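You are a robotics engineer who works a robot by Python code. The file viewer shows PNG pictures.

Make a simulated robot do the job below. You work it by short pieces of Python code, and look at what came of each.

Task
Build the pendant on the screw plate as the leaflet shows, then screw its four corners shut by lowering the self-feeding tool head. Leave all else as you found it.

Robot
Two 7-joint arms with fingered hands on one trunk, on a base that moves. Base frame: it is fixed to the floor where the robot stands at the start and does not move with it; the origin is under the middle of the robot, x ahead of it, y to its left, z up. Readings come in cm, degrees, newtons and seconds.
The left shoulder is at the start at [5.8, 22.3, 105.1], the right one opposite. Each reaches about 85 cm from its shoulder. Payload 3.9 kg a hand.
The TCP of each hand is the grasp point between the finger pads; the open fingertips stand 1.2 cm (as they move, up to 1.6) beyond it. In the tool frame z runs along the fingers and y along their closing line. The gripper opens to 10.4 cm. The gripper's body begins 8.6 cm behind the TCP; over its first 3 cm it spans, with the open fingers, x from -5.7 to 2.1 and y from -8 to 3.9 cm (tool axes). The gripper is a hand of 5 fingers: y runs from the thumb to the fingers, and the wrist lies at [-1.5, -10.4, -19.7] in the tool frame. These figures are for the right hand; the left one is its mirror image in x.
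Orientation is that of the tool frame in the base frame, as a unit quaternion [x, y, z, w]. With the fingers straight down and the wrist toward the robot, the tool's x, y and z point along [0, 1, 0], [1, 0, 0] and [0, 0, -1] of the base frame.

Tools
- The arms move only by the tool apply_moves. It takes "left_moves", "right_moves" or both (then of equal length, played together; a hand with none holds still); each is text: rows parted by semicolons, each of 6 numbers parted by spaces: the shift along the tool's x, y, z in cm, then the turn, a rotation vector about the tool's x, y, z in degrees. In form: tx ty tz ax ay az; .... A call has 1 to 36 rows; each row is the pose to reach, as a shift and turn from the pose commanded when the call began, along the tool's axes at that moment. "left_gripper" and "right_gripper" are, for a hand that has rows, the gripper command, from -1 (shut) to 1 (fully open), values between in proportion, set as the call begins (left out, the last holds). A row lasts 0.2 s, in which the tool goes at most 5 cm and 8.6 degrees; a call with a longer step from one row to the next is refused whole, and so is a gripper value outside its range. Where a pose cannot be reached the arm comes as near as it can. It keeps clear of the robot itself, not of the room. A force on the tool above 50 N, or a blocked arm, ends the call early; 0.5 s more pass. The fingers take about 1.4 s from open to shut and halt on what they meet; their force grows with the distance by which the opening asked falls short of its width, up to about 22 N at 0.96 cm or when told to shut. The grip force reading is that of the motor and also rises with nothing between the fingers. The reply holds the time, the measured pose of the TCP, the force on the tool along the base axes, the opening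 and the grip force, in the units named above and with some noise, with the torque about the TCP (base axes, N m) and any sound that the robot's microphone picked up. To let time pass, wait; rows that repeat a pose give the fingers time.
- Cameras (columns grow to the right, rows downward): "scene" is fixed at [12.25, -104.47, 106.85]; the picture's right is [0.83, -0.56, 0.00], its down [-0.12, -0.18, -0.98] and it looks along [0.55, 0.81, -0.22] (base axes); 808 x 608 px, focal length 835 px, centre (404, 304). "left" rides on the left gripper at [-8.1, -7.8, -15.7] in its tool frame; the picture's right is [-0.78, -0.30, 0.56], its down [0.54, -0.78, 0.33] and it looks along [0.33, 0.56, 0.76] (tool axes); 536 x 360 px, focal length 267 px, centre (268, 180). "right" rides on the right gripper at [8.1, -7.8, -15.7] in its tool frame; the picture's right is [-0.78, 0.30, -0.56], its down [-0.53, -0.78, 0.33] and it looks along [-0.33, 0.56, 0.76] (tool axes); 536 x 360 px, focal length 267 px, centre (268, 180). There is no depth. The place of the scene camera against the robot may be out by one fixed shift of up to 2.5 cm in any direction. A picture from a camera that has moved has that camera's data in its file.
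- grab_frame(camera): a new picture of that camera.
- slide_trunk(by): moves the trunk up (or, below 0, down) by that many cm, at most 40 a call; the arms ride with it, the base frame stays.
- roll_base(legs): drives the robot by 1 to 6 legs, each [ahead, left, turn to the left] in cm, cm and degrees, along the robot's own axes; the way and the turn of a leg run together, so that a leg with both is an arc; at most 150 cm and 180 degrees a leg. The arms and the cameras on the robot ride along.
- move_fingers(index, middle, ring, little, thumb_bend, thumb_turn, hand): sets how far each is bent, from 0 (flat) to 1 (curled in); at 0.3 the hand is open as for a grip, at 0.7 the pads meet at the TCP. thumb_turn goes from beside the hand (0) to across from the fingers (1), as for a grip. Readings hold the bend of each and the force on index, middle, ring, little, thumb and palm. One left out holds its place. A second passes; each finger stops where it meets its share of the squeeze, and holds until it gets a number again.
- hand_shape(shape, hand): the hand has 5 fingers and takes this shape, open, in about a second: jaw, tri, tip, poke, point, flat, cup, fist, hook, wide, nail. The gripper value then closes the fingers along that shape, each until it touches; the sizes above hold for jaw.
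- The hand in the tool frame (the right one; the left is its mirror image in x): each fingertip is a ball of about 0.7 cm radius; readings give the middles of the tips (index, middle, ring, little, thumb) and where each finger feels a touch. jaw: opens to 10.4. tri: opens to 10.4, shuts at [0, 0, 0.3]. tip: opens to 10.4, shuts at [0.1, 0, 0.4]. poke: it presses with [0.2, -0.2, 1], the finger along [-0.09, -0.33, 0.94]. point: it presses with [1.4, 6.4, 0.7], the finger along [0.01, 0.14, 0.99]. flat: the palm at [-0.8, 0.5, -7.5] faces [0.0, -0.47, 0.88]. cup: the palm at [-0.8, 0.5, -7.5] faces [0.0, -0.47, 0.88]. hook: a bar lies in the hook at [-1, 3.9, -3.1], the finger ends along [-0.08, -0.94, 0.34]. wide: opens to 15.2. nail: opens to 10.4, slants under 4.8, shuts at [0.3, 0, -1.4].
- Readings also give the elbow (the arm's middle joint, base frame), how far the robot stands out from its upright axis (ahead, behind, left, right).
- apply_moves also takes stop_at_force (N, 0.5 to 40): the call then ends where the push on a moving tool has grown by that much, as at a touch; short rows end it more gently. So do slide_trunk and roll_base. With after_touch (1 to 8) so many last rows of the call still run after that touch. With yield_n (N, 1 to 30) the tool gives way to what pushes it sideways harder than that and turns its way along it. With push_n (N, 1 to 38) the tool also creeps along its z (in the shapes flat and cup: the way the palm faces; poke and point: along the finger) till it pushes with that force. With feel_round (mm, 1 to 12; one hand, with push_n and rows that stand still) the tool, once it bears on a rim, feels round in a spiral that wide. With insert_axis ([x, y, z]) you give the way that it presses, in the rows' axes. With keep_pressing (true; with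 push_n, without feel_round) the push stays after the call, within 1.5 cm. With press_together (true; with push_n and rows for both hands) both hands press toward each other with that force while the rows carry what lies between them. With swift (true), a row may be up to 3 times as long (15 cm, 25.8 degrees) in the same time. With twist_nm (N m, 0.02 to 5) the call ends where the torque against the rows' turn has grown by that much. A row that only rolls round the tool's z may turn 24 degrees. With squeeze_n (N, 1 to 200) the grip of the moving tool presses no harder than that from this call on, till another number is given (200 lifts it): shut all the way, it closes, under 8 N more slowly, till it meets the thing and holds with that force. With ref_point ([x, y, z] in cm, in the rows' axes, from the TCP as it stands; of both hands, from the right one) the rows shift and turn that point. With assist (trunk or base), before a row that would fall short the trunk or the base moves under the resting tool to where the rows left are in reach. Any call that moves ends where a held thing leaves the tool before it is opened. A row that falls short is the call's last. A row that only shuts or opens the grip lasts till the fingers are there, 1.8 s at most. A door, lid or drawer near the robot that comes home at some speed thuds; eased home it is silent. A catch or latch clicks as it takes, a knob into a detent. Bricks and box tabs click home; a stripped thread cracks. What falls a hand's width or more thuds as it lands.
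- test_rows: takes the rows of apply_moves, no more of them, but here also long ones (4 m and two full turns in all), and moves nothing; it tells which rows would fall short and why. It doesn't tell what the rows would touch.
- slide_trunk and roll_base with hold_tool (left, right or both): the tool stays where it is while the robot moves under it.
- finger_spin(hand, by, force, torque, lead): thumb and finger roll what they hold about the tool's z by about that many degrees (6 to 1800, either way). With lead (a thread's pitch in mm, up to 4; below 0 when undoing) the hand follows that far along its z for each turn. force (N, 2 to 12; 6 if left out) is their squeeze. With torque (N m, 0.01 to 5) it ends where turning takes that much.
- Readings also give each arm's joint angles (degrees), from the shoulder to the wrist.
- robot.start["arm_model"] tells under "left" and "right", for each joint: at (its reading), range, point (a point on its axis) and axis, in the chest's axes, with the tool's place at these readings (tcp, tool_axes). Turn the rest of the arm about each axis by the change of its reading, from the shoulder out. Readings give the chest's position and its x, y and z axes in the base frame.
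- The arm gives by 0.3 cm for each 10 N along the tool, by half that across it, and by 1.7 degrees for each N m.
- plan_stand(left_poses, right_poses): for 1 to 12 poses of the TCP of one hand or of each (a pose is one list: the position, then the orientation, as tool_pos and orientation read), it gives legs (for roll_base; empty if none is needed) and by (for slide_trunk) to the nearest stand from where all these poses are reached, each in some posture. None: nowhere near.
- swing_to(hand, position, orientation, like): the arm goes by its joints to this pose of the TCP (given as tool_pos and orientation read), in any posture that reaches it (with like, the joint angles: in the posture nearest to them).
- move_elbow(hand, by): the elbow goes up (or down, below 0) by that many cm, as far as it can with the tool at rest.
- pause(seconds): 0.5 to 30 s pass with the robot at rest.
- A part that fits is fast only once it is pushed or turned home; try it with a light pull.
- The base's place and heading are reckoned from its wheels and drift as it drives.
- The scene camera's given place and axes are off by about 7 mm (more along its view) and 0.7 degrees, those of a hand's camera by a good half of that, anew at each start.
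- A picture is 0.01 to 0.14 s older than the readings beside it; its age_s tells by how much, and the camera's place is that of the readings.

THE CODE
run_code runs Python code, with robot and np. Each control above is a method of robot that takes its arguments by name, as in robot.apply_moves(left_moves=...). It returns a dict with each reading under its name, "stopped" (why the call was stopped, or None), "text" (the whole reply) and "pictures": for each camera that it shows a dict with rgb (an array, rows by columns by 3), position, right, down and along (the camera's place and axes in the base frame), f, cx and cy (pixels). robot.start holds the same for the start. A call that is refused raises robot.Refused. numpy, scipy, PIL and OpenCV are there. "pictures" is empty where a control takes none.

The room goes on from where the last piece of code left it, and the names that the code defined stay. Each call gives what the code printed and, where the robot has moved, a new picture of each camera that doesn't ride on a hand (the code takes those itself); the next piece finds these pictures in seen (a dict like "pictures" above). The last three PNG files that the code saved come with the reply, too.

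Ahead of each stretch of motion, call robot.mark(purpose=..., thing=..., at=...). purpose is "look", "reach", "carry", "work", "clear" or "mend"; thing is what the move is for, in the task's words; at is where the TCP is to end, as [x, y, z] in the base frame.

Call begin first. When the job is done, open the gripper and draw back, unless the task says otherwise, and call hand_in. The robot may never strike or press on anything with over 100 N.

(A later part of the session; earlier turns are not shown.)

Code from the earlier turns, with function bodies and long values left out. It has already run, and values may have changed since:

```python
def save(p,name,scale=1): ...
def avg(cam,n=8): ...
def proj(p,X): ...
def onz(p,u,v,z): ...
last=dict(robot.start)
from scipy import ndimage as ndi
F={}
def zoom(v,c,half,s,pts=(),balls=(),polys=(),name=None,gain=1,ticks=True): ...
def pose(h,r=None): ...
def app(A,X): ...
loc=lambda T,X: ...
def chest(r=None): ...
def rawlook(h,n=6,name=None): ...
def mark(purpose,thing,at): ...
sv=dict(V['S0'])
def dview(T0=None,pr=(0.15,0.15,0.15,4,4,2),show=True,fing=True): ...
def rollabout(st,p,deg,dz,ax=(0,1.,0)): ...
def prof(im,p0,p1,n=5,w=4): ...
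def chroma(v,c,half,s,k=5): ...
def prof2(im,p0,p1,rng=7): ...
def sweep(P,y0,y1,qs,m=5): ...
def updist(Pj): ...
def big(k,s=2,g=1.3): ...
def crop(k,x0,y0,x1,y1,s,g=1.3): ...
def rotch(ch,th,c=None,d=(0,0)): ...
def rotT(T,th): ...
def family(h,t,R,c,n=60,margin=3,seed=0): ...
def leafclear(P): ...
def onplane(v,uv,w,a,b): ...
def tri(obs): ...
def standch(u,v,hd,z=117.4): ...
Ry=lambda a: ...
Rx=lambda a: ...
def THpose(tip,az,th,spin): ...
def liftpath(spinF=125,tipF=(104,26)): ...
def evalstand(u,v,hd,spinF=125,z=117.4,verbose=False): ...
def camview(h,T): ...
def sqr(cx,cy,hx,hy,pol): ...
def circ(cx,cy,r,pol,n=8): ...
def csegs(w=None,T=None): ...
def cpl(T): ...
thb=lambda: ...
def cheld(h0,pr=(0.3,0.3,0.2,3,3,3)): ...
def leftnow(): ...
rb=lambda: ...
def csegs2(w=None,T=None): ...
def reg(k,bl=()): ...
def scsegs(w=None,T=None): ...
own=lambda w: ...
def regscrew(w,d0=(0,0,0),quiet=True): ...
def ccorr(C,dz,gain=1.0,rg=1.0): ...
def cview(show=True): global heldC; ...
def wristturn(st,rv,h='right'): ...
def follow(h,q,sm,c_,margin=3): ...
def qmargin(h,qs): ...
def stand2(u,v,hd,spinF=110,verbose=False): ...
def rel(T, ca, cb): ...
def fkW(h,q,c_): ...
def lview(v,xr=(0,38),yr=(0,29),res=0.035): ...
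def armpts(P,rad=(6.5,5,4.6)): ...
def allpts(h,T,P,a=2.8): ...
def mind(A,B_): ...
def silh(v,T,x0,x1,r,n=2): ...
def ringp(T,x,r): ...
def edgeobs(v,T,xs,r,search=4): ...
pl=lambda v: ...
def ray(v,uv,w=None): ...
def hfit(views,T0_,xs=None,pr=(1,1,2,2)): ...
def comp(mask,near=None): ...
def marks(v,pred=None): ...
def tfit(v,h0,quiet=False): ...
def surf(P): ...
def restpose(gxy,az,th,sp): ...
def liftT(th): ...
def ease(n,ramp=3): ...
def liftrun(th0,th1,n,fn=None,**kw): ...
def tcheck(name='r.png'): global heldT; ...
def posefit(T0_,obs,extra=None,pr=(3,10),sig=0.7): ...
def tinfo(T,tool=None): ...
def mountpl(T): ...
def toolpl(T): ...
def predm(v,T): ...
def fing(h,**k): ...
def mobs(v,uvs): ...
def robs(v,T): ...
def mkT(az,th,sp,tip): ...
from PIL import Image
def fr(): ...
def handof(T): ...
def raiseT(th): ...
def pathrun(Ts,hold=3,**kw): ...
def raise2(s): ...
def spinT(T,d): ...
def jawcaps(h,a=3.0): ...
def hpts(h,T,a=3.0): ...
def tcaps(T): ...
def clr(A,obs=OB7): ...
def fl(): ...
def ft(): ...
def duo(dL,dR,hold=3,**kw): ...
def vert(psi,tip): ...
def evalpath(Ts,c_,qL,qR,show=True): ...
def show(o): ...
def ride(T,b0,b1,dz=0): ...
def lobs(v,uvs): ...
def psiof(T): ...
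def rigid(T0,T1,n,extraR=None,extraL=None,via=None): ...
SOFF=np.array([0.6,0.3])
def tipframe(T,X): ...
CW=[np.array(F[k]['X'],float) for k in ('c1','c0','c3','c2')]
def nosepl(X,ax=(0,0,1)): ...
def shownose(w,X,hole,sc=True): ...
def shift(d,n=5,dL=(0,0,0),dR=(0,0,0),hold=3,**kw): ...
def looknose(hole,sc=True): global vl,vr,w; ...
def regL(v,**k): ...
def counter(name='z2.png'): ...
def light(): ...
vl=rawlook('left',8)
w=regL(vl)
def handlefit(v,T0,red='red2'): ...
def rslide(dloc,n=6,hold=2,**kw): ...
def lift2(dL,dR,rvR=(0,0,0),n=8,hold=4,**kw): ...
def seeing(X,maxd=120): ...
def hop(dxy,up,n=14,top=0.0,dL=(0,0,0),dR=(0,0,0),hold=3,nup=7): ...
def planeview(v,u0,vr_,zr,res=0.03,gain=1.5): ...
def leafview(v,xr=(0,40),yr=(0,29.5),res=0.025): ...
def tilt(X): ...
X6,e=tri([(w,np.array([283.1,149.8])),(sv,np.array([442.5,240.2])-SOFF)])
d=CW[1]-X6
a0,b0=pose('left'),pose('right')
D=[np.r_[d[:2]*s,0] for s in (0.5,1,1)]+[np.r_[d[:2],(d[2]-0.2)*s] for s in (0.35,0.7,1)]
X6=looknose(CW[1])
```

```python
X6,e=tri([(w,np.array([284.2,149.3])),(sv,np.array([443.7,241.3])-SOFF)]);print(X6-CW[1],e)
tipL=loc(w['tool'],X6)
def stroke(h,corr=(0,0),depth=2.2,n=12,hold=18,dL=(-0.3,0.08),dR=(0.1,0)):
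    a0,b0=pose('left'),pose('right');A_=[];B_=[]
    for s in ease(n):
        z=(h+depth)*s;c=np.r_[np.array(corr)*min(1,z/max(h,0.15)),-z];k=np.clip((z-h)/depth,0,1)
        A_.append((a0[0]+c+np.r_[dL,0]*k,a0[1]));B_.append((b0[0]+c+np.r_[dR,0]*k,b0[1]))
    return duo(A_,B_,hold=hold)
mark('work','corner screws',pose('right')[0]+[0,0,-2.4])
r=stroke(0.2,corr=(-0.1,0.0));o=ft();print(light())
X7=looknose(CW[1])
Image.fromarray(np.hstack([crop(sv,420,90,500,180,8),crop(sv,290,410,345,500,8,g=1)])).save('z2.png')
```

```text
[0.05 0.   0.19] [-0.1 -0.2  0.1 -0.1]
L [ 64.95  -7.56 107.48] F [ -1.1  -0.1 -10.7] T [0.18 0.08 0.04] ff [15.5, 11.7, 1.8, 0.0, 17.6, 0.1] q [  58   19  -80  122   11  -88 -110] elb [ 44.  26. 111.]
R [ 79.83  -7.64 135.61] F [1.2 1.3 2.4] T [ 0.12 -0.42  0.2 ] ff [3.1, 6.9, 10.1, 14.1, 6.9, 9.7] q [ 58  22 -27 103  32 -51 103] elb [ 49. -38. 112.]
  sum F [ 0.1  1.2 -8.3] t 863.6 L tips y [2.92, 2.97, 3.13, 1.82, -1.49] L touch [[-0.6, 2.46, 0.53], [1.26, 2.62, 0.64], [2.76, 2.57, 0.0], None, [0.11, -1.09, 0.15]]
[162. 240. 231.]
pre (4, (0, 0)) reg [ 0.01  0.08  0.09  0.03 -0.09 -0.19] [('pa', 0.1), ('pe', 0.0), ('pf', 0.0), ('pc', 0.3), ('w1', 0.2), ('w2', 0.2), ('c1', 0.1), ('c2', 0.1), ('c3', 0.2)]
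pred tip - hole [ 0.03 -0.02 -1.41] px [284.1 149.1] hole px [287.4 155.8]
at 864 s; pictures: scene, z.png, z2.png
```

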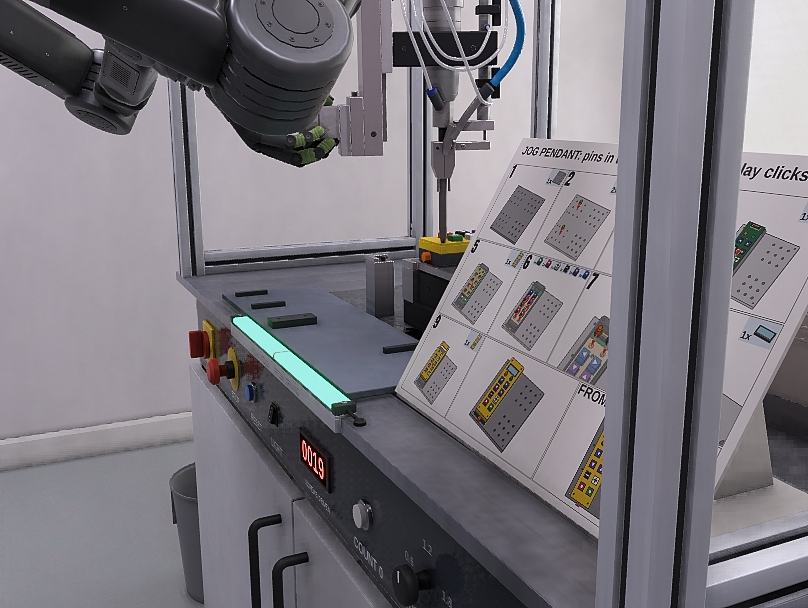

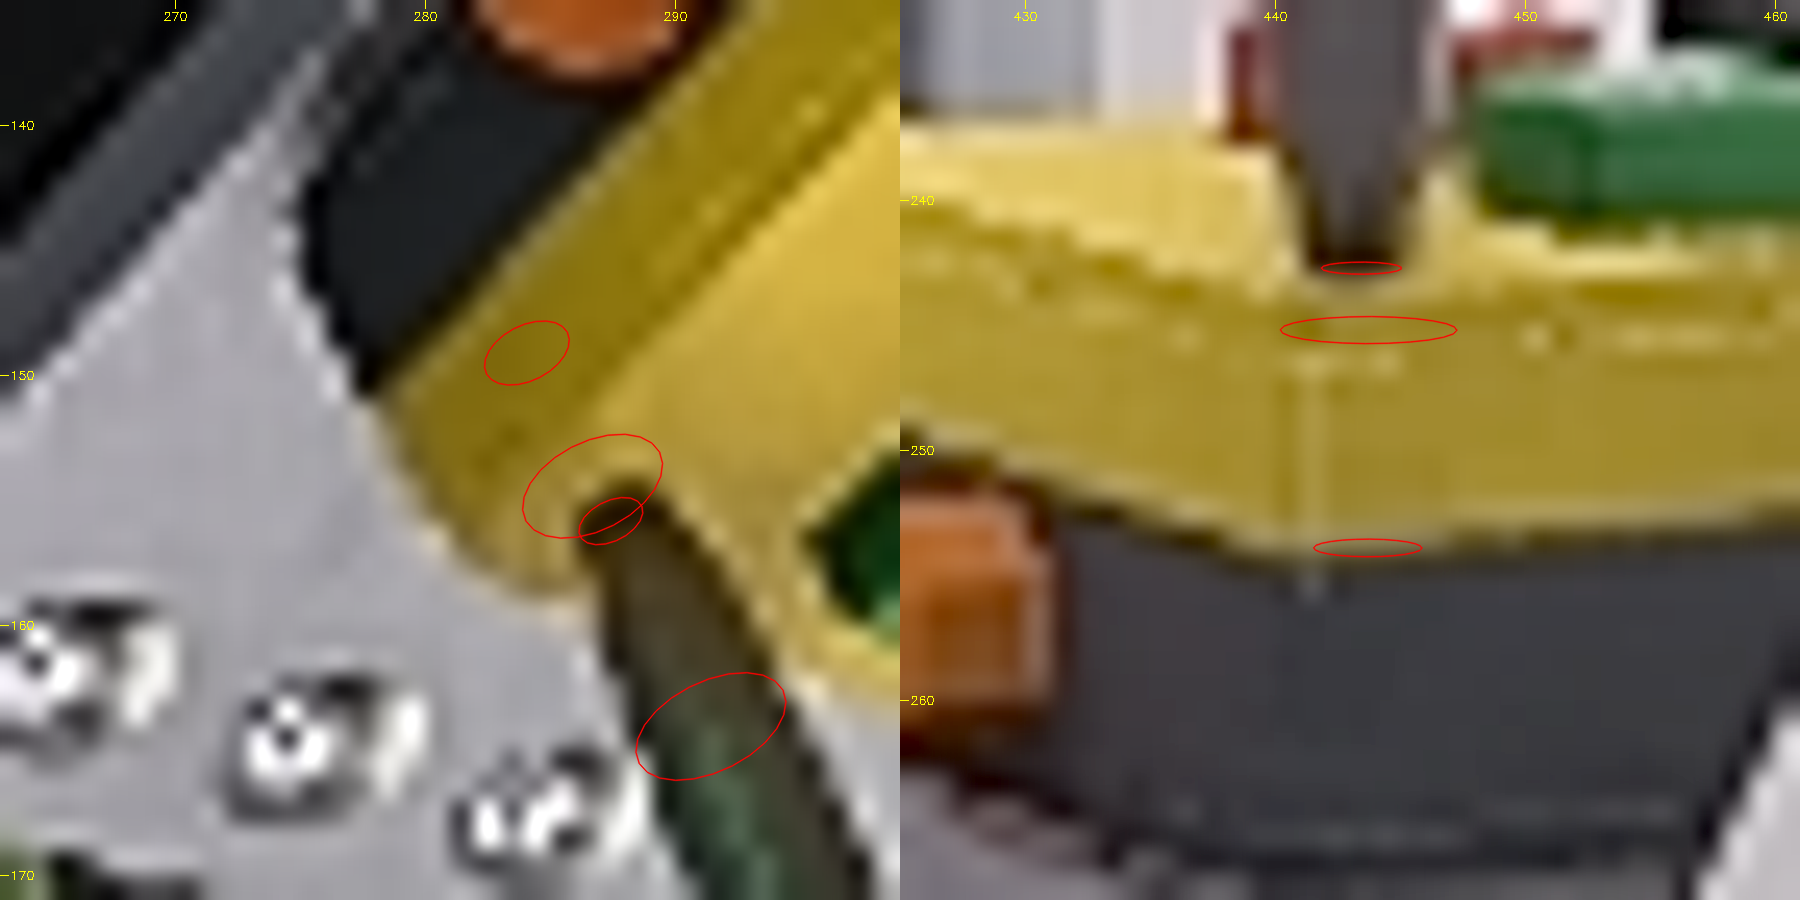

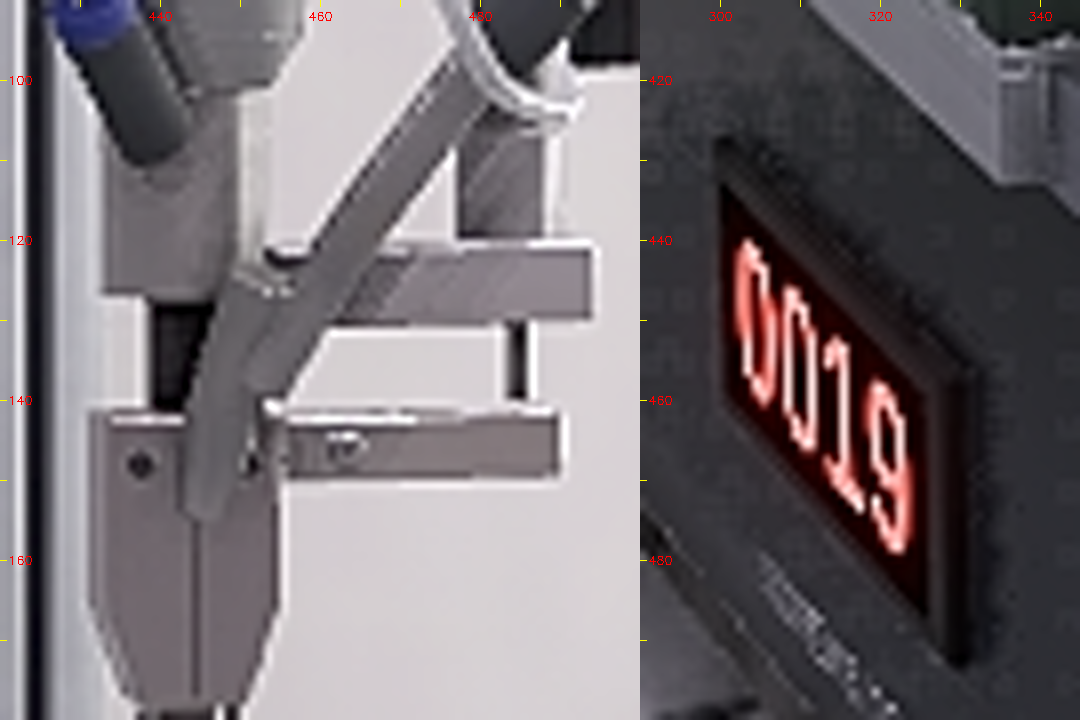

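```python
mark('carry','tool head',pose('right')[0]+[0,4.6,2.9])
r=hop((0.03,4.55),2.85,n=9,dL=[0.3,-0.08,0],dR=[-0.1,0,0],nup=9,top=0.25);o=ft();print(light())
X5=looknose(CW[0])
Image.fromarray(np.hstack([zoom(w,proj(w,CW[1]),18,25),crop(sv,415,220,475,260,20,g=1)[:800].repeat(1,0)[np.r_[0:800,[799]*100]]])[:,:1890]).save('z2.png')
```

```text
L [ 65.17  -3.01 109.66] F [ -6.6   2.1 -21.9] T [ 0.29  0.41 -0.1 ] ff [18.2, 21.4, 3.0, 0.0, 14.3, 0.1] q [  59   26  -75  128   17  -88 -114] elb [ 42.  30. 112.]
R [ 80.12  -2.96 137.62] F [  6.1  -1.6 -13. ] T [ 0.76 -0.74  0.4 ] ff [3.3, 6.2, 7.8, 13.6, 4.4, 10.1] q [ 62  15 -30  99  27 -53 106] elb [ 51. -35. 114.]
  sum F [ -0.5   0.5 -34.9] t 867.5 L tips y [2.98, 3.08, 3.23, 1.82, -1.41] L touch [[-0.61, 2.71, 0.49], [1.15, 2.83, 0.76], [2.77, 2.69, 0.03], None, [0.0, -0.88, 0.09]]
[186. 111. 249.]
pre (4, (0, 0)) reg [-0.01 -0.01  0.06  0.05 -0.06  0.06] [('pa', 0.1), ('pe', 0.2), ('pf', 0.2), ('pc', 0.0), ('w2', 0.1), ('c2', 0.1), ('c3', 0.1)]
pred tip - hole [-0.2  -0.08  0.42] px [284.1 149.1] hole px [284.4 147.1]
at 868 s; pictures: scene, z.png, z2.png
```

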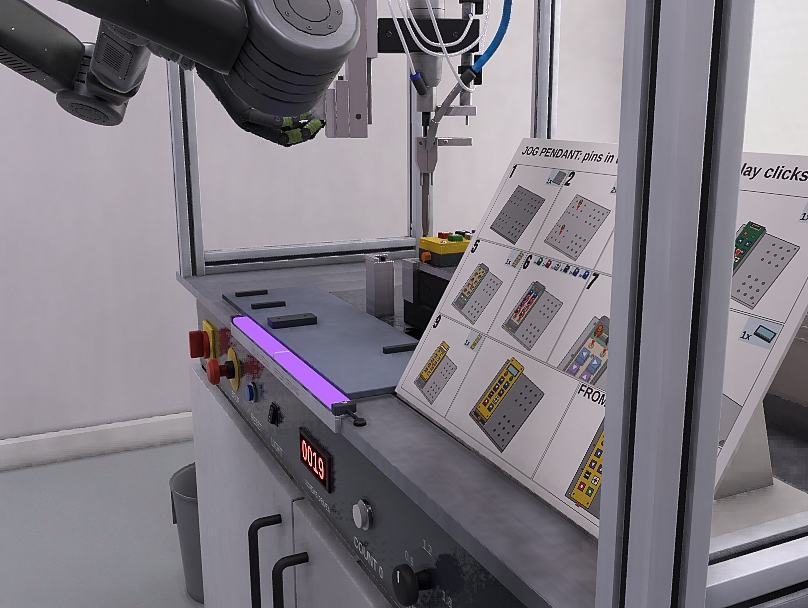

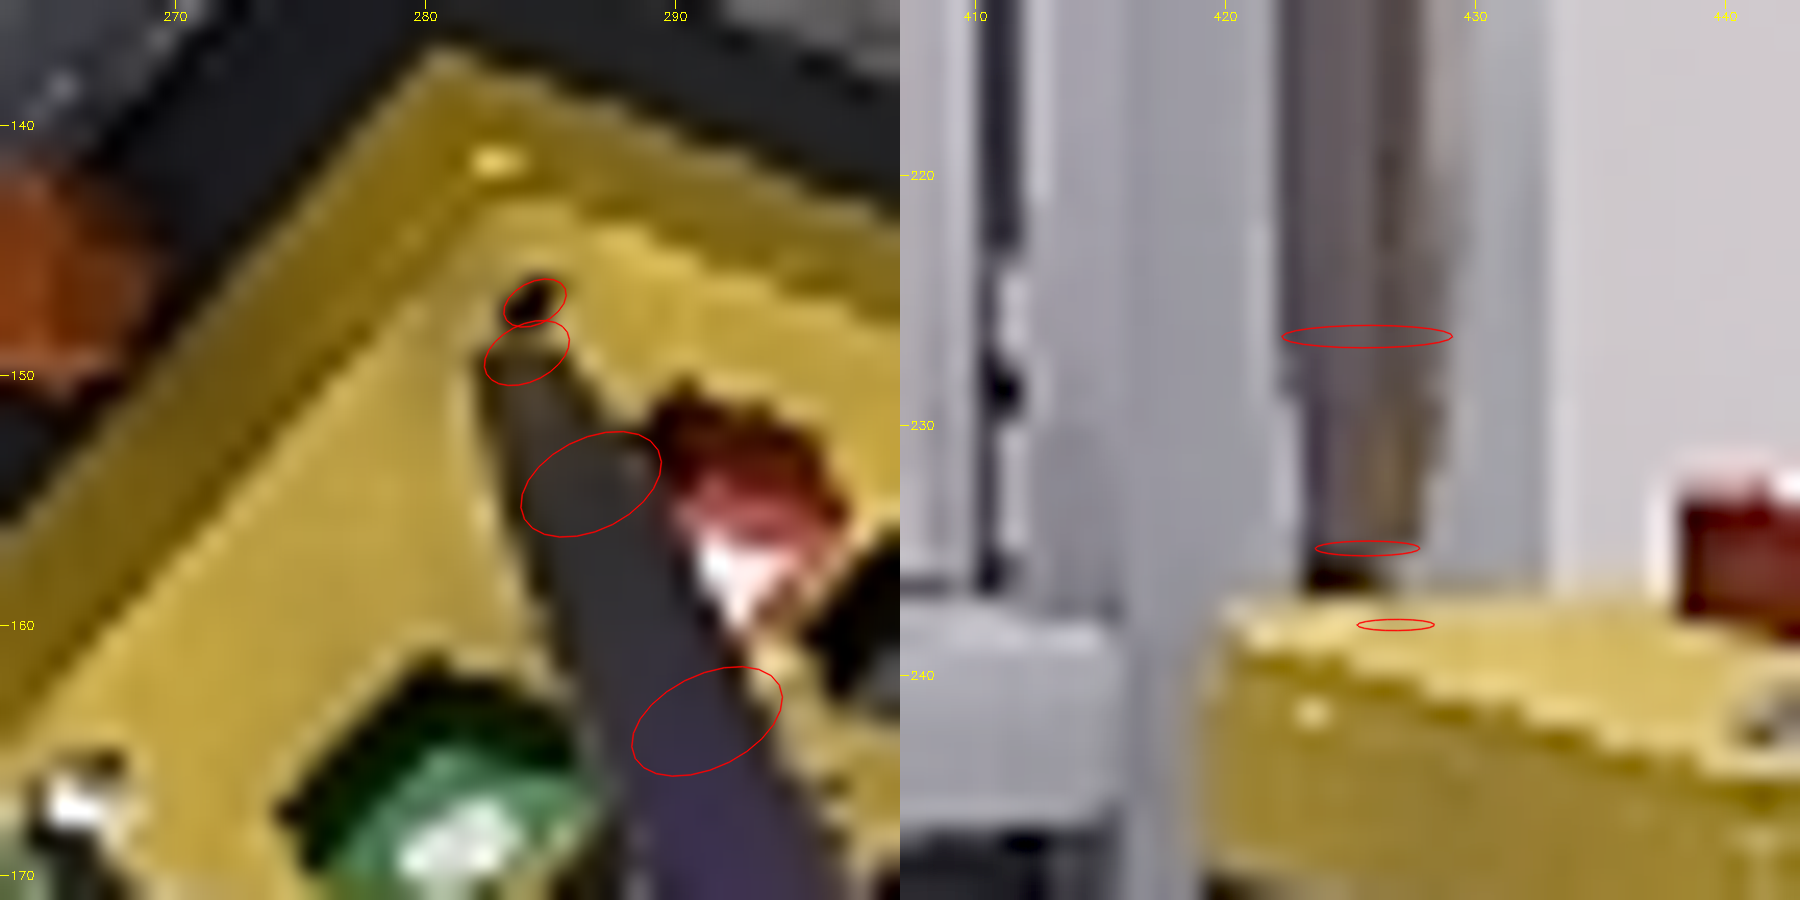

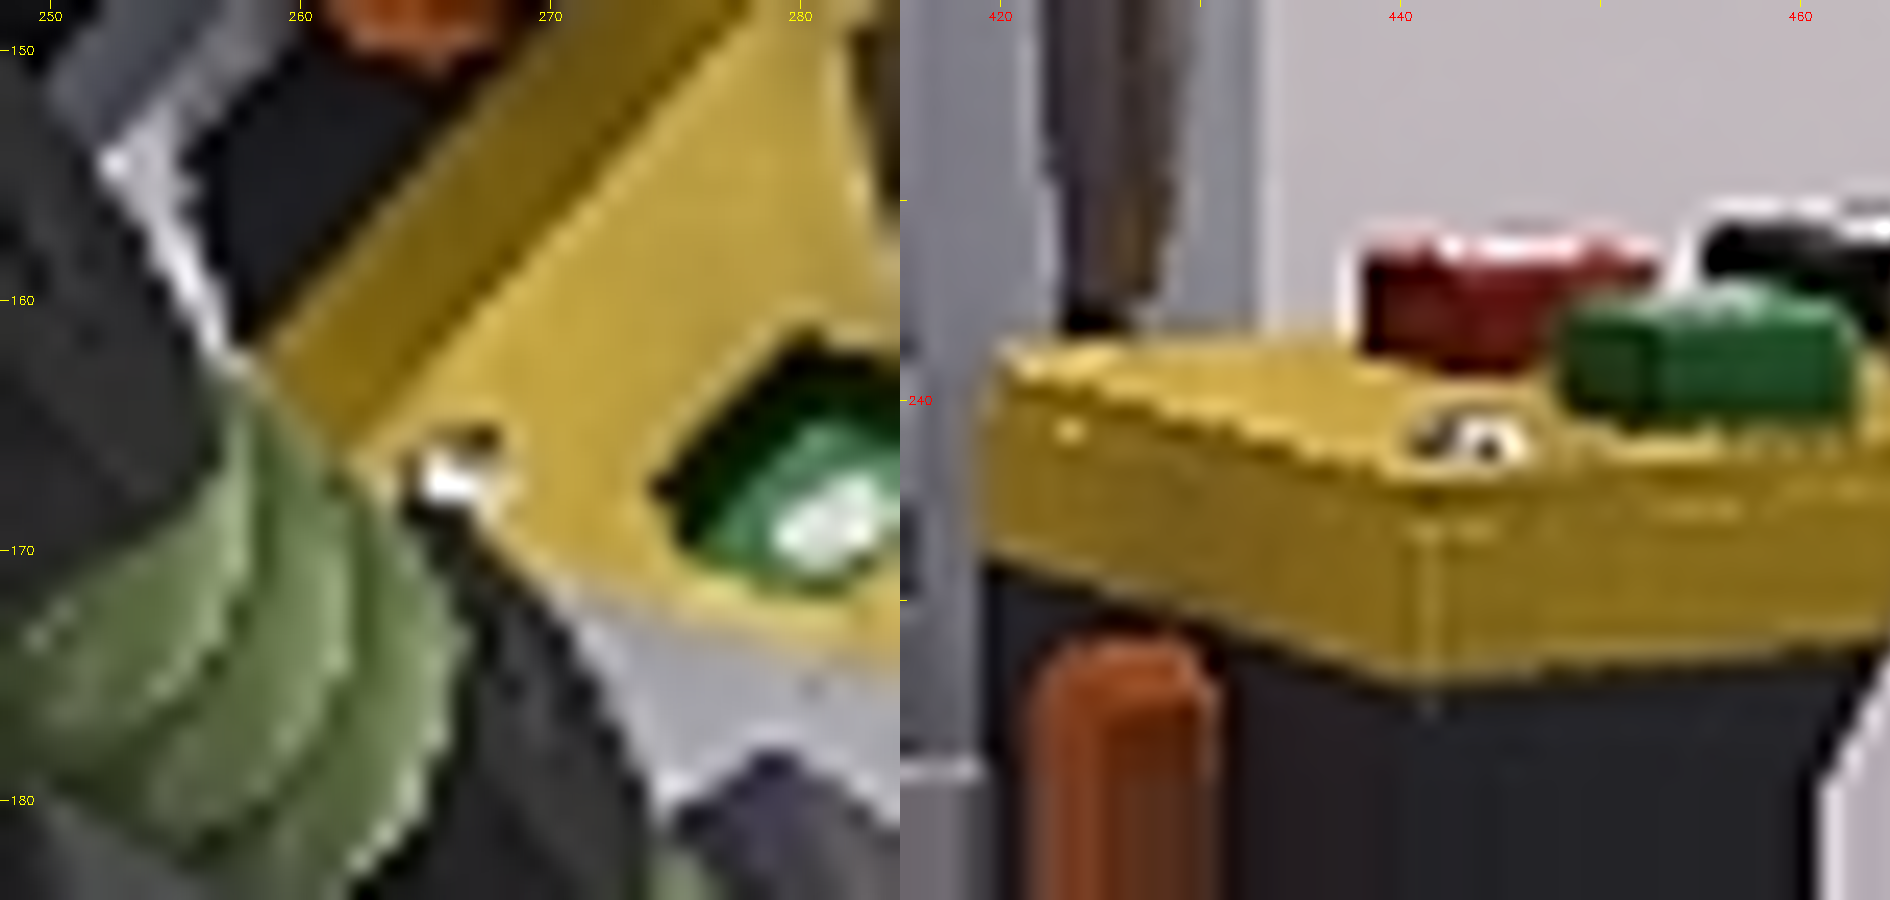

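```python
F['c0']['gone']=True
_regL=regL
DONE=['c0']
def regL(v,**k): return _regL(v,skip=tuple(DONE))
X6,e=tri([(w,np.array([283.7,149.8])),(sv,np.array([425.6,235.2])-SOFF)]);print(X6-CW[0],e)
tipL=loc(w['tool'],X6)
d=CW[0]+[0,0,0.2]-X6;d[:2]*=0.85
mark('work','corner screws',pose('right')[0]+d)
r=shift(d,4);o=ft()
X6=looknose(CW[0])
```

```text
[-0.24 -0.18  0.43] [-0.2 -0.3  0.2 -0.2]
L [ 65.24  -2.85 109.38] F [ -6.4   2.  -21.5] T [ 0.3   0.37 -0.08] ff [18.2, 21.4, 3.0, 0.1, 14.2, 0.0] q [  59   27  -75  128   17  -87 -114] elb [ 42.  30. 112.]
R [ 80.5   -2.86 137.36] F [  6.5  -1.8 -13.3] T [ 0.77 -0.75  0.4 ] ff [3.3, 6.1, 7.9, 13.8, 4.5, 10.2] q [ 62  15 -30  99  27 -53 106] elb [ 51. -34. 114.]
  sum F [  0.1   0.2 -34.8] t 869.1 L tips y [2.98, 3.08, 3.23, 1.82, -1.41] L touch [[-0.62, 2.68, 0.54], [1.18, 2.84, 0.77], [2.78, 2.69, 0.0], None, [-0.07, -0.91, 0.11]]
pre (4, (0, 0)) reg [ 0.01  0.03 -0.05  0.05 -0.05  0.02] [('pa', 0.0), ('pe', 0.1), ('pf', 0.1), ('pc', 0.1), ('w2', 0.2), ('c2', 0.0), ('c3', 0.1)]
pred tip - hole [-0.05 -0.04  0.21] px [283.5 149.5] hole px [283.4 148.4]
at 869 s; pictures: scene, z.png
```

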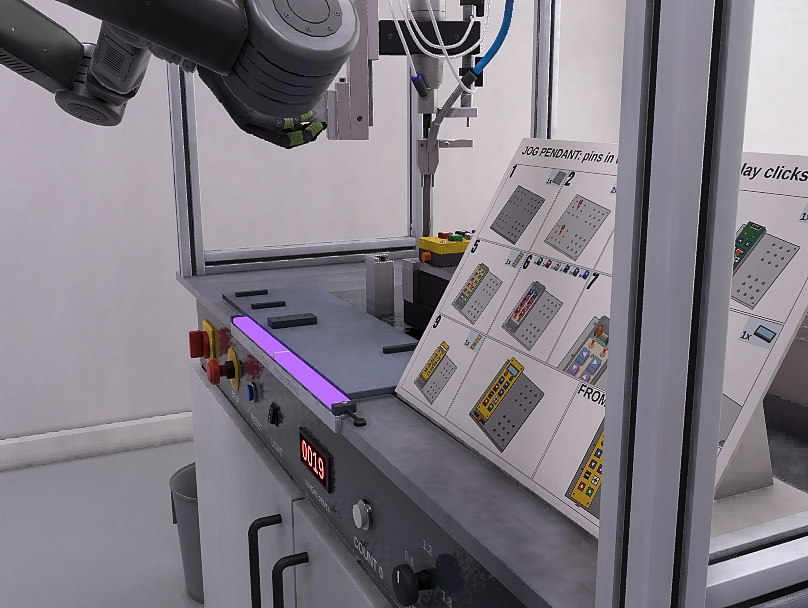

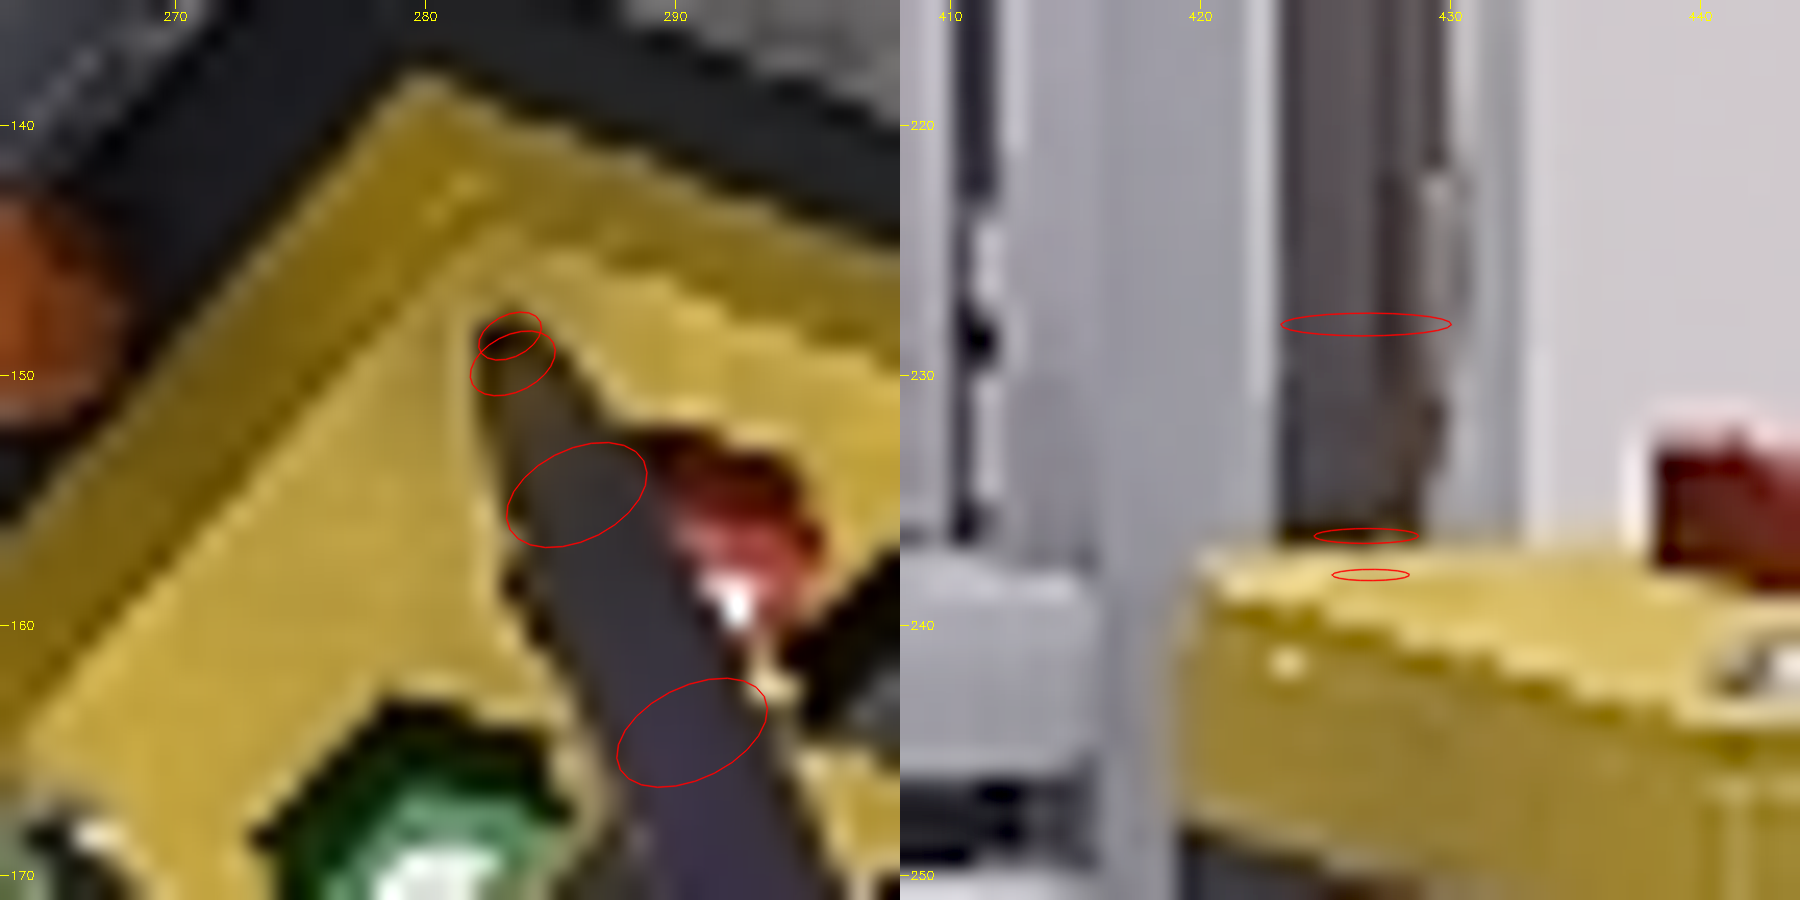

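```python
r=stroke(0.2,corr=(-0.03,0.0),hold=12);o=ft();print(light())
X7=looknose(CW[0])
Image.fromarray(crop(sv,290,410,345,500,6,g=1)).save('z2.png')
```

```text
L [ 65.22  -2.83 107.67] F [ -3.3   0.8 -12.3] T [ 0.16  0.22 -0.06] ff [15.1, 16.4, 1.8, 0.1, 16.4, 0.1] q [  57   27  -77  126   13  -84 -113] elb [ 41.  30. 111.]
R [ 80.29  -2.8  135.64] F [ 2.5 -0.1 -2.8] T [ 0.33 -0.4   0.17] ff [3.1, 6.3, 9.0, 12.1, 5.3, 10.5] q [ 59  15 -30  99  26 -51 106] elb [ 50. -35. 112.]
  sum F [ -0.7   0.7 -15.2] t 874.0 L tips y [2.9, 3.03, 3.06, 1.82, -1.59] L touch [[-0.61, 2.64, 0.49], [1.29, 2.52, 0.73], [2.83, 2.47, 0.06], None, [0.13, -1.18, 0.07]]
[163. 240. 232.]
pre (4, (0, 0)) reg [-0.06 -0.    0.11  0.1  -0.08 -0.07] [('pa', 0.0), ('pe', 0.1), ('pf', 0.2), ('pc', 0.4), ('w2', 0.0), ('c2', 0.0), ('c3', 0.2)]
pred tip - hole [ 0.12 -0.07 -1.42] px [283.5 149.5] hole px [286.7 156. ]
at 874 s; pictures: scene, z.png, z2.png
```

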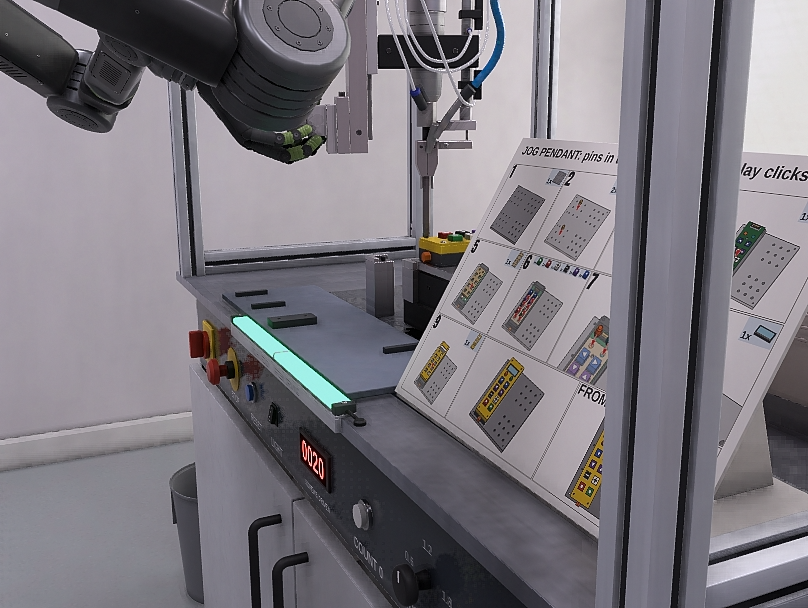

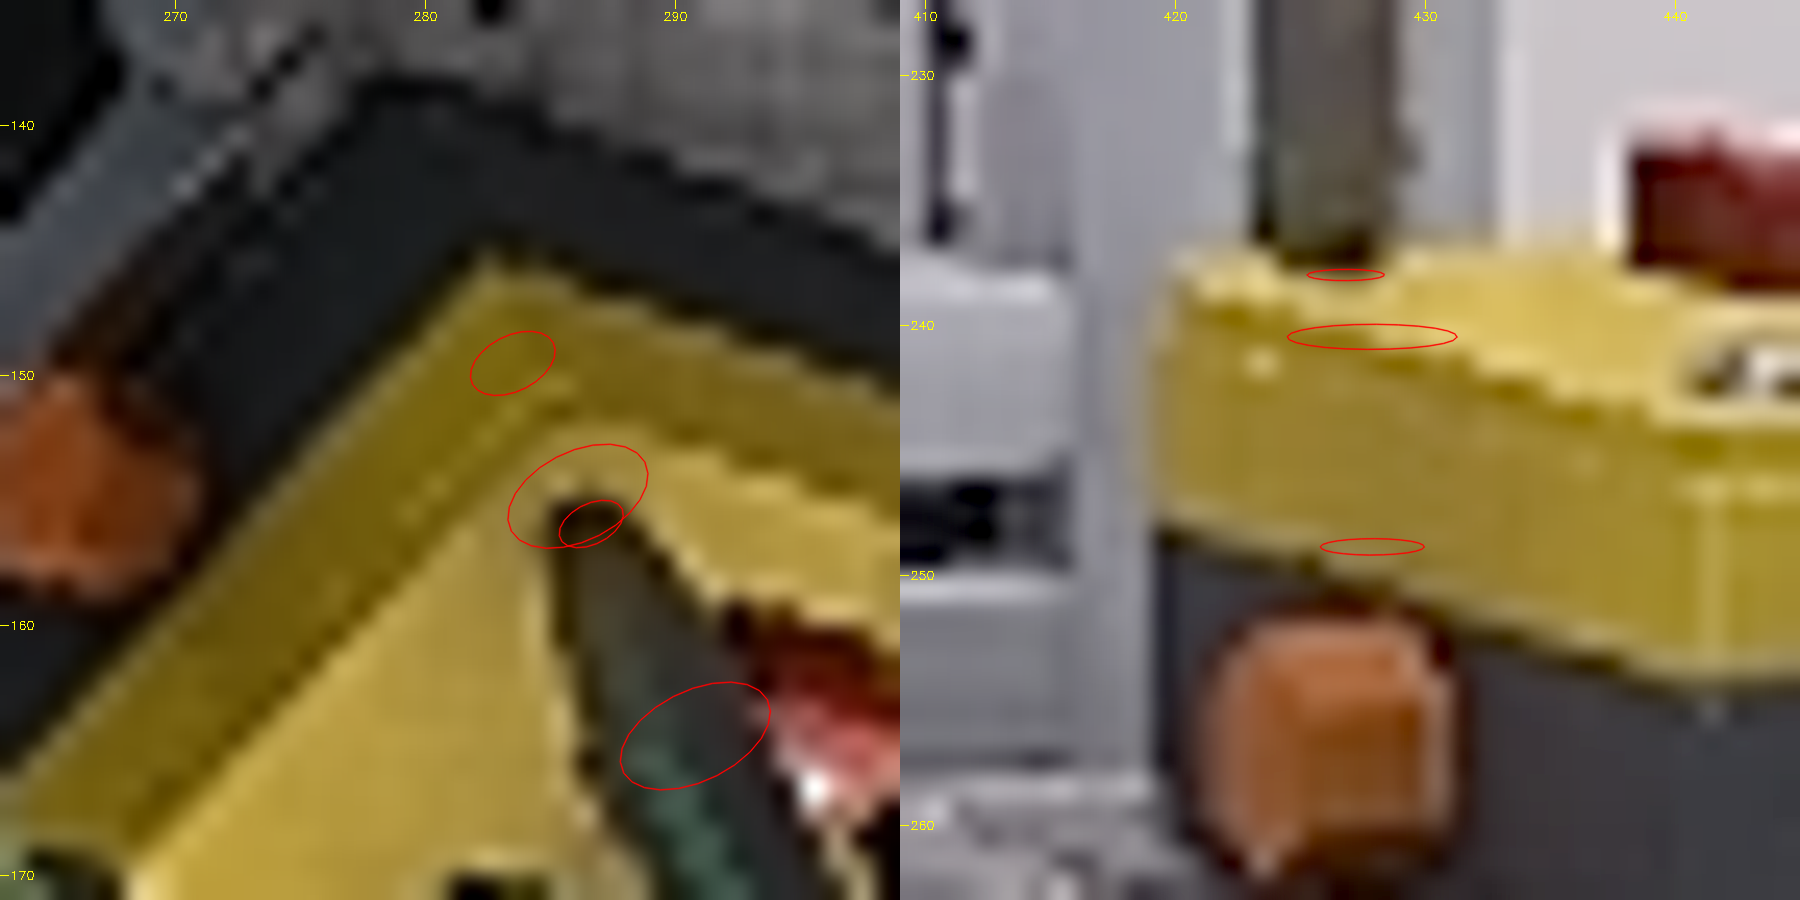

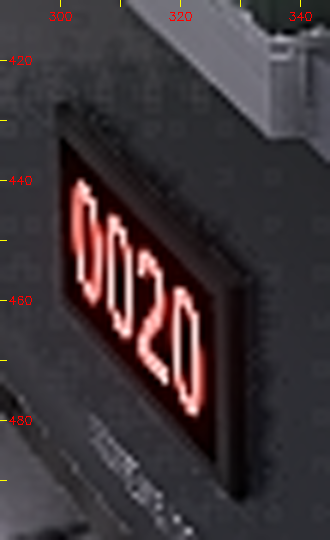

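```python
DONE.append('c1')
ch=chest();qL=np.array(last['left_joint angles']);qR=np.array(last['right_joint angles'])
for h,q in (('left',qL),('right',qR)):
    p=pose(h);sm=[(p[0]+np.array([16,-4.6,4.4])*s,p[1]) for s in np.linspace(0,1,12)];q2,em,out=follow(h,q,sm,ch);print(h,np.round(q2),round(em,2),np.round(out[-1][1][3]),leafclear(out[-1][1]),clr(armpts(out[-1][1]))['upr'])
mark('carry','tool head',pose('right')[0]+[16,-4.6,4.4])
r=hop((16.0,-4.6),4.4,n=20,dL=[0.3,-0.08,0],dR=[-0.1,0,0],nup=10,hold=4);o=ft();print(light())
X5=looknose(CW[2],sc=False)
vr=rawlook('right',4);print(marks(vr,None));save(vl,'l.png',2.5)
```

```text
left [  69.   12.  -71.   90.   26.  -69. -126.] 0.0 [ 48.  23. 116.] [61.6, 35.5, 31.5] 15.0
right [ 82.  11. -33.  47.  63. -31.  67.] 0.01 [ 55. -32. 125.] [28.6, 26.9, 33.8] 64.0
L [ 81.3   -7.35 111.3 ] F [ -7.    2.2 -23.5] T [ 0.3   0.41 -0.15] ff [18.7, 23.6, 3.1, 0.1, 13.2, 0.0] q [  69   13  -72   91   26  -70 -126] elb [ 47.  23. 116.]
R [ 96.64  -7.67 139.27] F [  7.1  -1.9 -11.3] T [ 0.78 -0.65  0.38] ff [3.1, 6.0, 7.7, 12.3, 4.4, 12.2] q [ 80  11 -30  50  60 -33  69] elb [ 54. -32. 123.]
  sum F [  0.1   0.2 -34.8] t 880.5 L tips y [2.95, 3.12, 3.18, 1.82, -1.43] L touch [[-0.66, 2.55, 0.48], [1.31, 2.77, 0.8], [2.79, 2.73, 0.05], None, [0.12, -1.05, 0.14]]
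[186. 112. 249.]
pre (4, (0, 0)) reg [-0.06  0.1   0.13  0.19 -0.17 -0.16] [('pa', 0.1), ('pe', 0.1), ('pf', 0.1), ('pc', 0.1), ('c2', 0.3), ('c3', 0.0)]
pred tip - hole [-0.09  0.02  2.05] px [283.5 149.5] hole px [279.3 140.4]
{'red': array([287.66,  87.94]), 'blue': array([60.11, 99.2 ]), 'lf': array([117.,  60.]), 'lr': array([43.5,  1. ])}
at 882 s; pictures: scene, z.png, l.png
```

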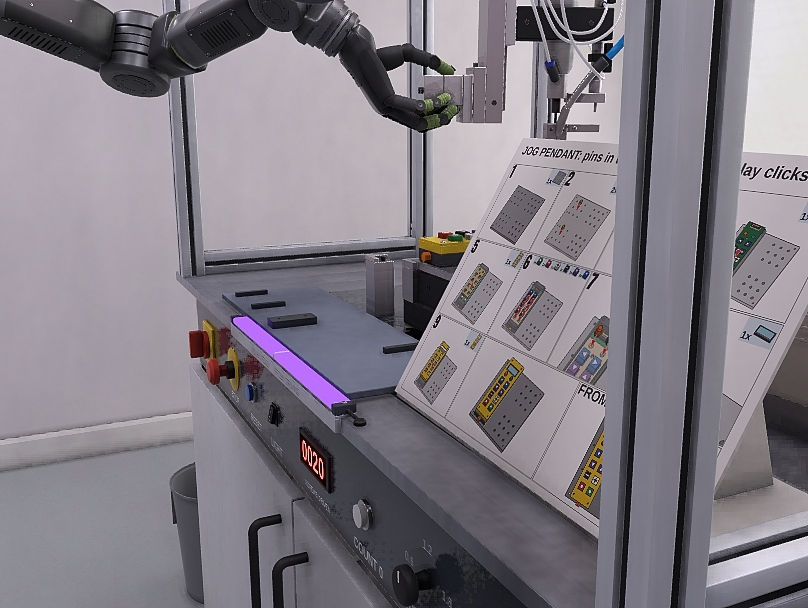

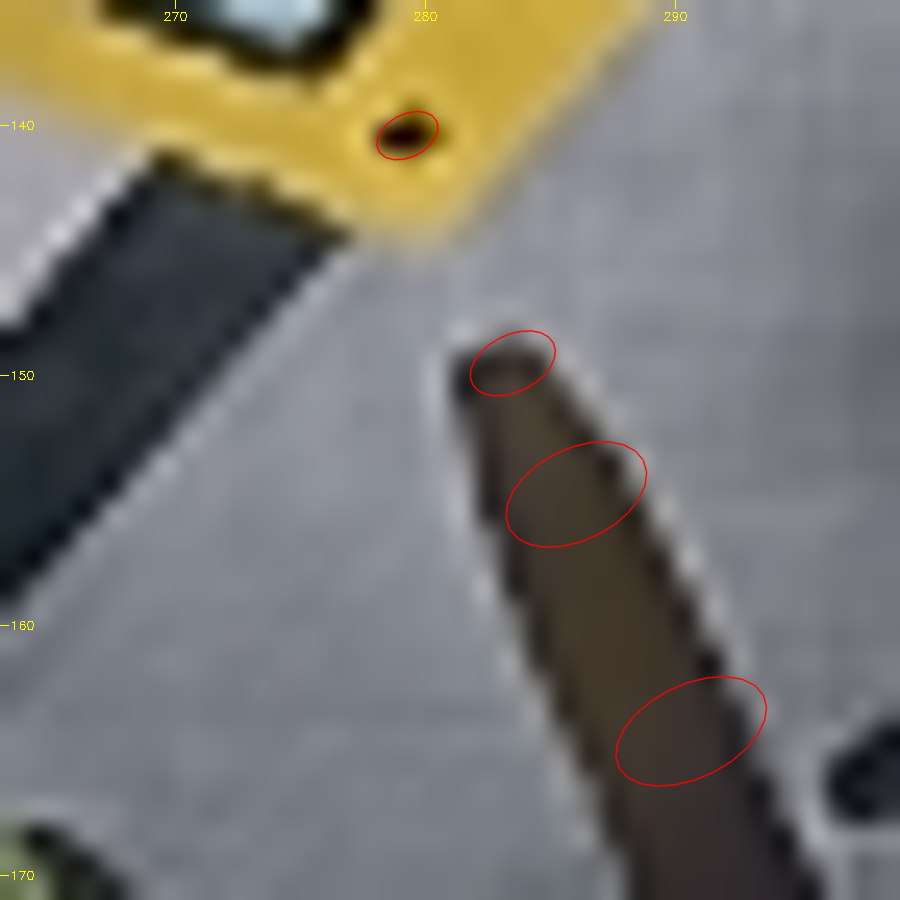

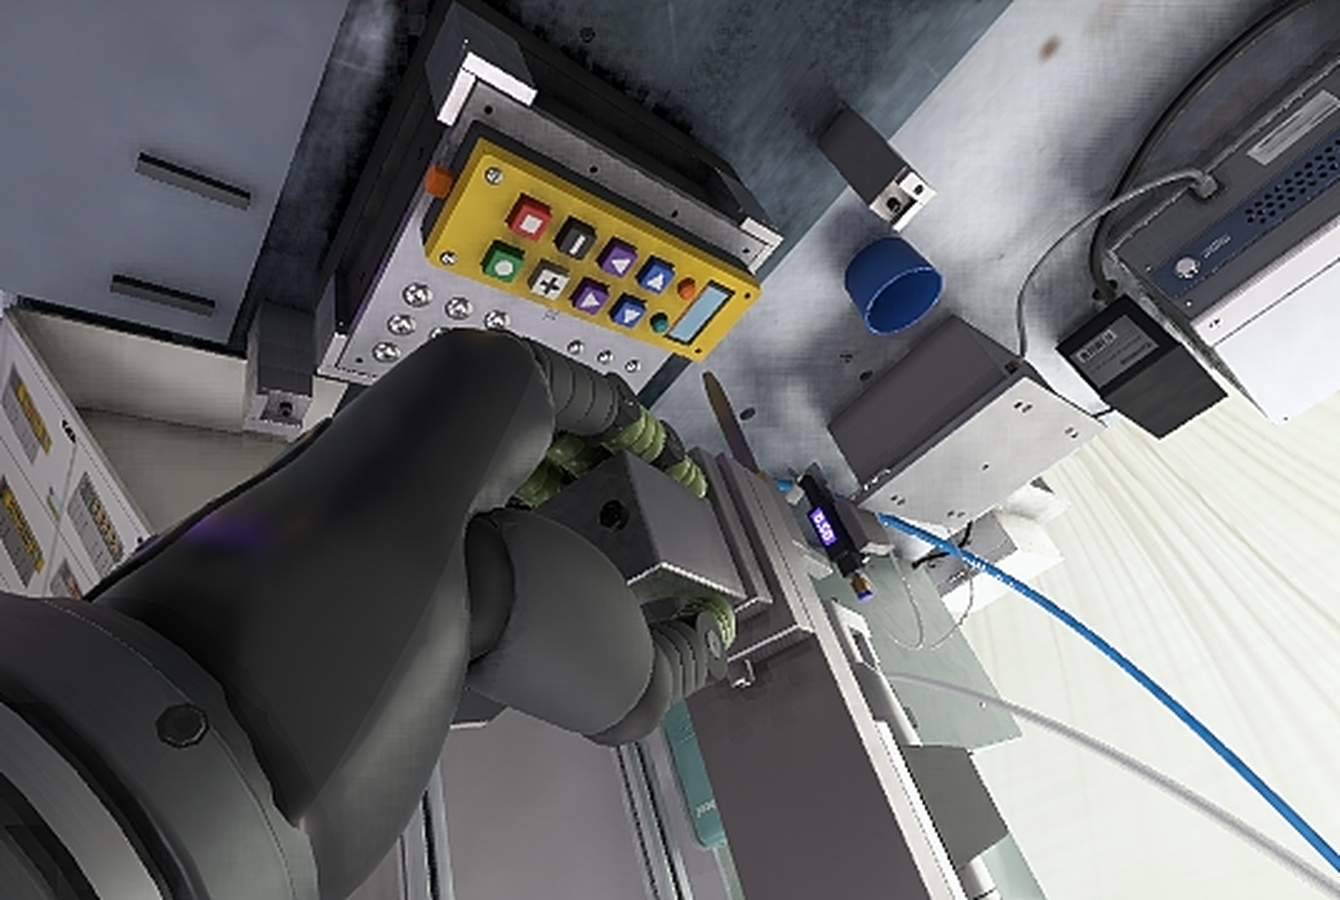

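```python
def dotpos(tip,psi=-108): 
    T=vert(psi,tip);return app(T,[-14.3,-8.8,2.65])
def zfromdot(tip,uv):
    X=dotpos(tip);o,d=ray(sv,np.array(uv)-SOFF);s=((X-o)[:2]@d[:2])/(d[:2]@d[:2]);P=o+s*d;return P[2],(P-X)@np.array(sv['right'])
tip_ref=CW[1]+[0.2,-0.12,0.84];z0,lat0=zfromdot(tip_ref,(376.2,113.2));DZ=z0-tip_ref[2];print(DZ,lat0,proj(sv,dotpos(tip_ref)))
def finddot(tip):
    u=proj(sv,dotpos(tip));g=sv['rgb'].astype(float).mean(2);x0,y0=int(u[0])-9,int(u[1])-9;p=g[y0:y0+18,x0:x0+18]
    dg=ndi.gaussian_filter(p,3)-ndi.gaussian_filter(p,1.3);dg[:4]=dg[-4:]=0;dg[:,:3]=dg[:,-3:]=0;i,j=np.unravel_index(dg.argmax(),dg.shape)
    yy,xx=np.mgrid[:18,:18];D=np.hypot(yy-i,xx-j);bg=np.median(p[(D>3.8)&(D<5.2)]);wt=np.clip(bg-p-12,0,50)*(D<4);return np.array([(wt*xx).sum()/wt.sum()+x0+.5,(wt*yy).sum()/wt.sum()+y0+.5])
def fartip(uv,hole):
    sv['rgb']=avg('scene',10)['rgb'];X=app(w['tool'],tipL);dt=finddot(X);z,lat=zfromdot(X,dt)
    Xa=onz(w,uv[0],uv[1],z-DZ);o,d=ray(w,np.array(uv));Xb=o+d*np.linalg.norm(X-o)
    print('dot',np.round(dt,1),'lat',round(lat-lat0,2),'by dot',np.round(Xa-hole,2),'by range',np.round(Xb-hole,2));return Xa,Xb
Xa,Xb=fartip((283.1,150.0),CW[2])
Image.fromarray(zoom(sv,proj(sv,dotpos(Xa)),25,14,pts=[dotpos(Xa)])).save('z2.png');print(tilt(Xb))
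```

```text
14.9527102594283 0.11587209272618125 [374.64 118.67]
dot [494.2 102.7] lat 0.25 by dot [-0.04 -0.11  2.  ] by range [-0.12 -0.06  2.08]
(array([ 0.57, -1.28]), array([ 0.45, -1.01, 45.2 ]))
at 882 s; pictures: z2.png
```

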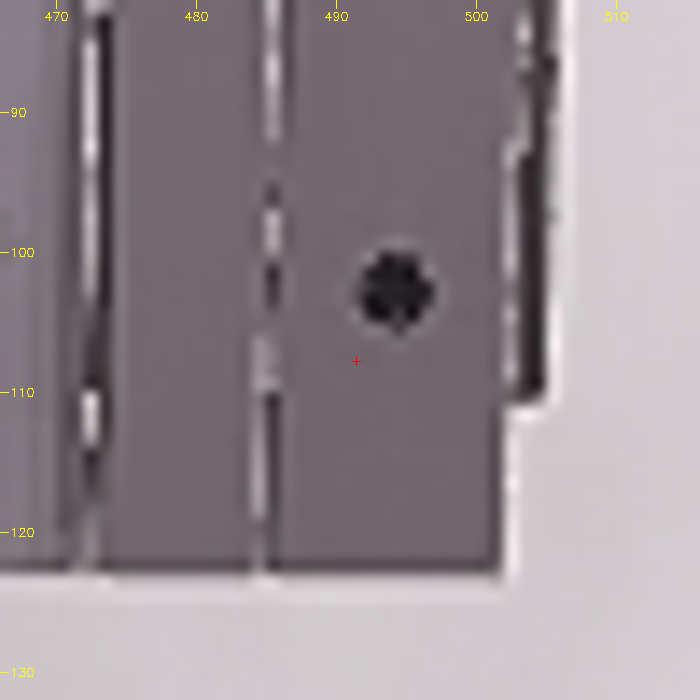

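```python
Xm=(Xa+Xb)/2;tipL=loc(w['tool'],Xm)
d=CW[2]+[0,0,0.3]-Xm
mark('work','corner screws',pose('right')[0]+d)
r=shift(d,6);o=ft()
X6=looknose(CW[2],sc=False)
```

```text
L [ 81.5   -7.46 109.6 ] F [ -7.7   2.2 -24.6] T [ 0.31  0.36 -0.14] ff [19.0, 24.6, 3.4, 0.0, 13.1, 0.1] q [  68   13  -73   90   25  -68 -125] elb [ 47.  23. 115.]
R [ 96.55  -7.6  137.55] F [  7.7  -2.  -10.3] T [ 0.71 -0.63  0.47] ff [3.0, 5.8, 7.5, 12.9, 4.5, 12.1] q [ 78  11 -30  51  60 -32  68] elb [ 54. -32. 122.]
  sum F [  0.1   0.2 -35. ] t 883.9 L tips y [2.95, 3.12, 3.18, 1.82, -1.38] L touch [[-0.59, 2.67, 0.59], [1.32, 2.82, 0.79], [2.82, 2.74, -0.01], None, [0.03, -0.93, 0.1]]
pre (4, (0, 0)) reg [-0.06  0.05  0.07  0.06 -0.12 -0.14] [('pa', 0.1), ('pe', 0.1), ('pf', 0.1), ('pc', 0.0), ('c2', 0.1)]
pred tip - hole [ 0.09 -0.07  0.32] px [283.1 150. ] hole px [282.2 148.1]
at 884 s; pictures: scene, z.png
```

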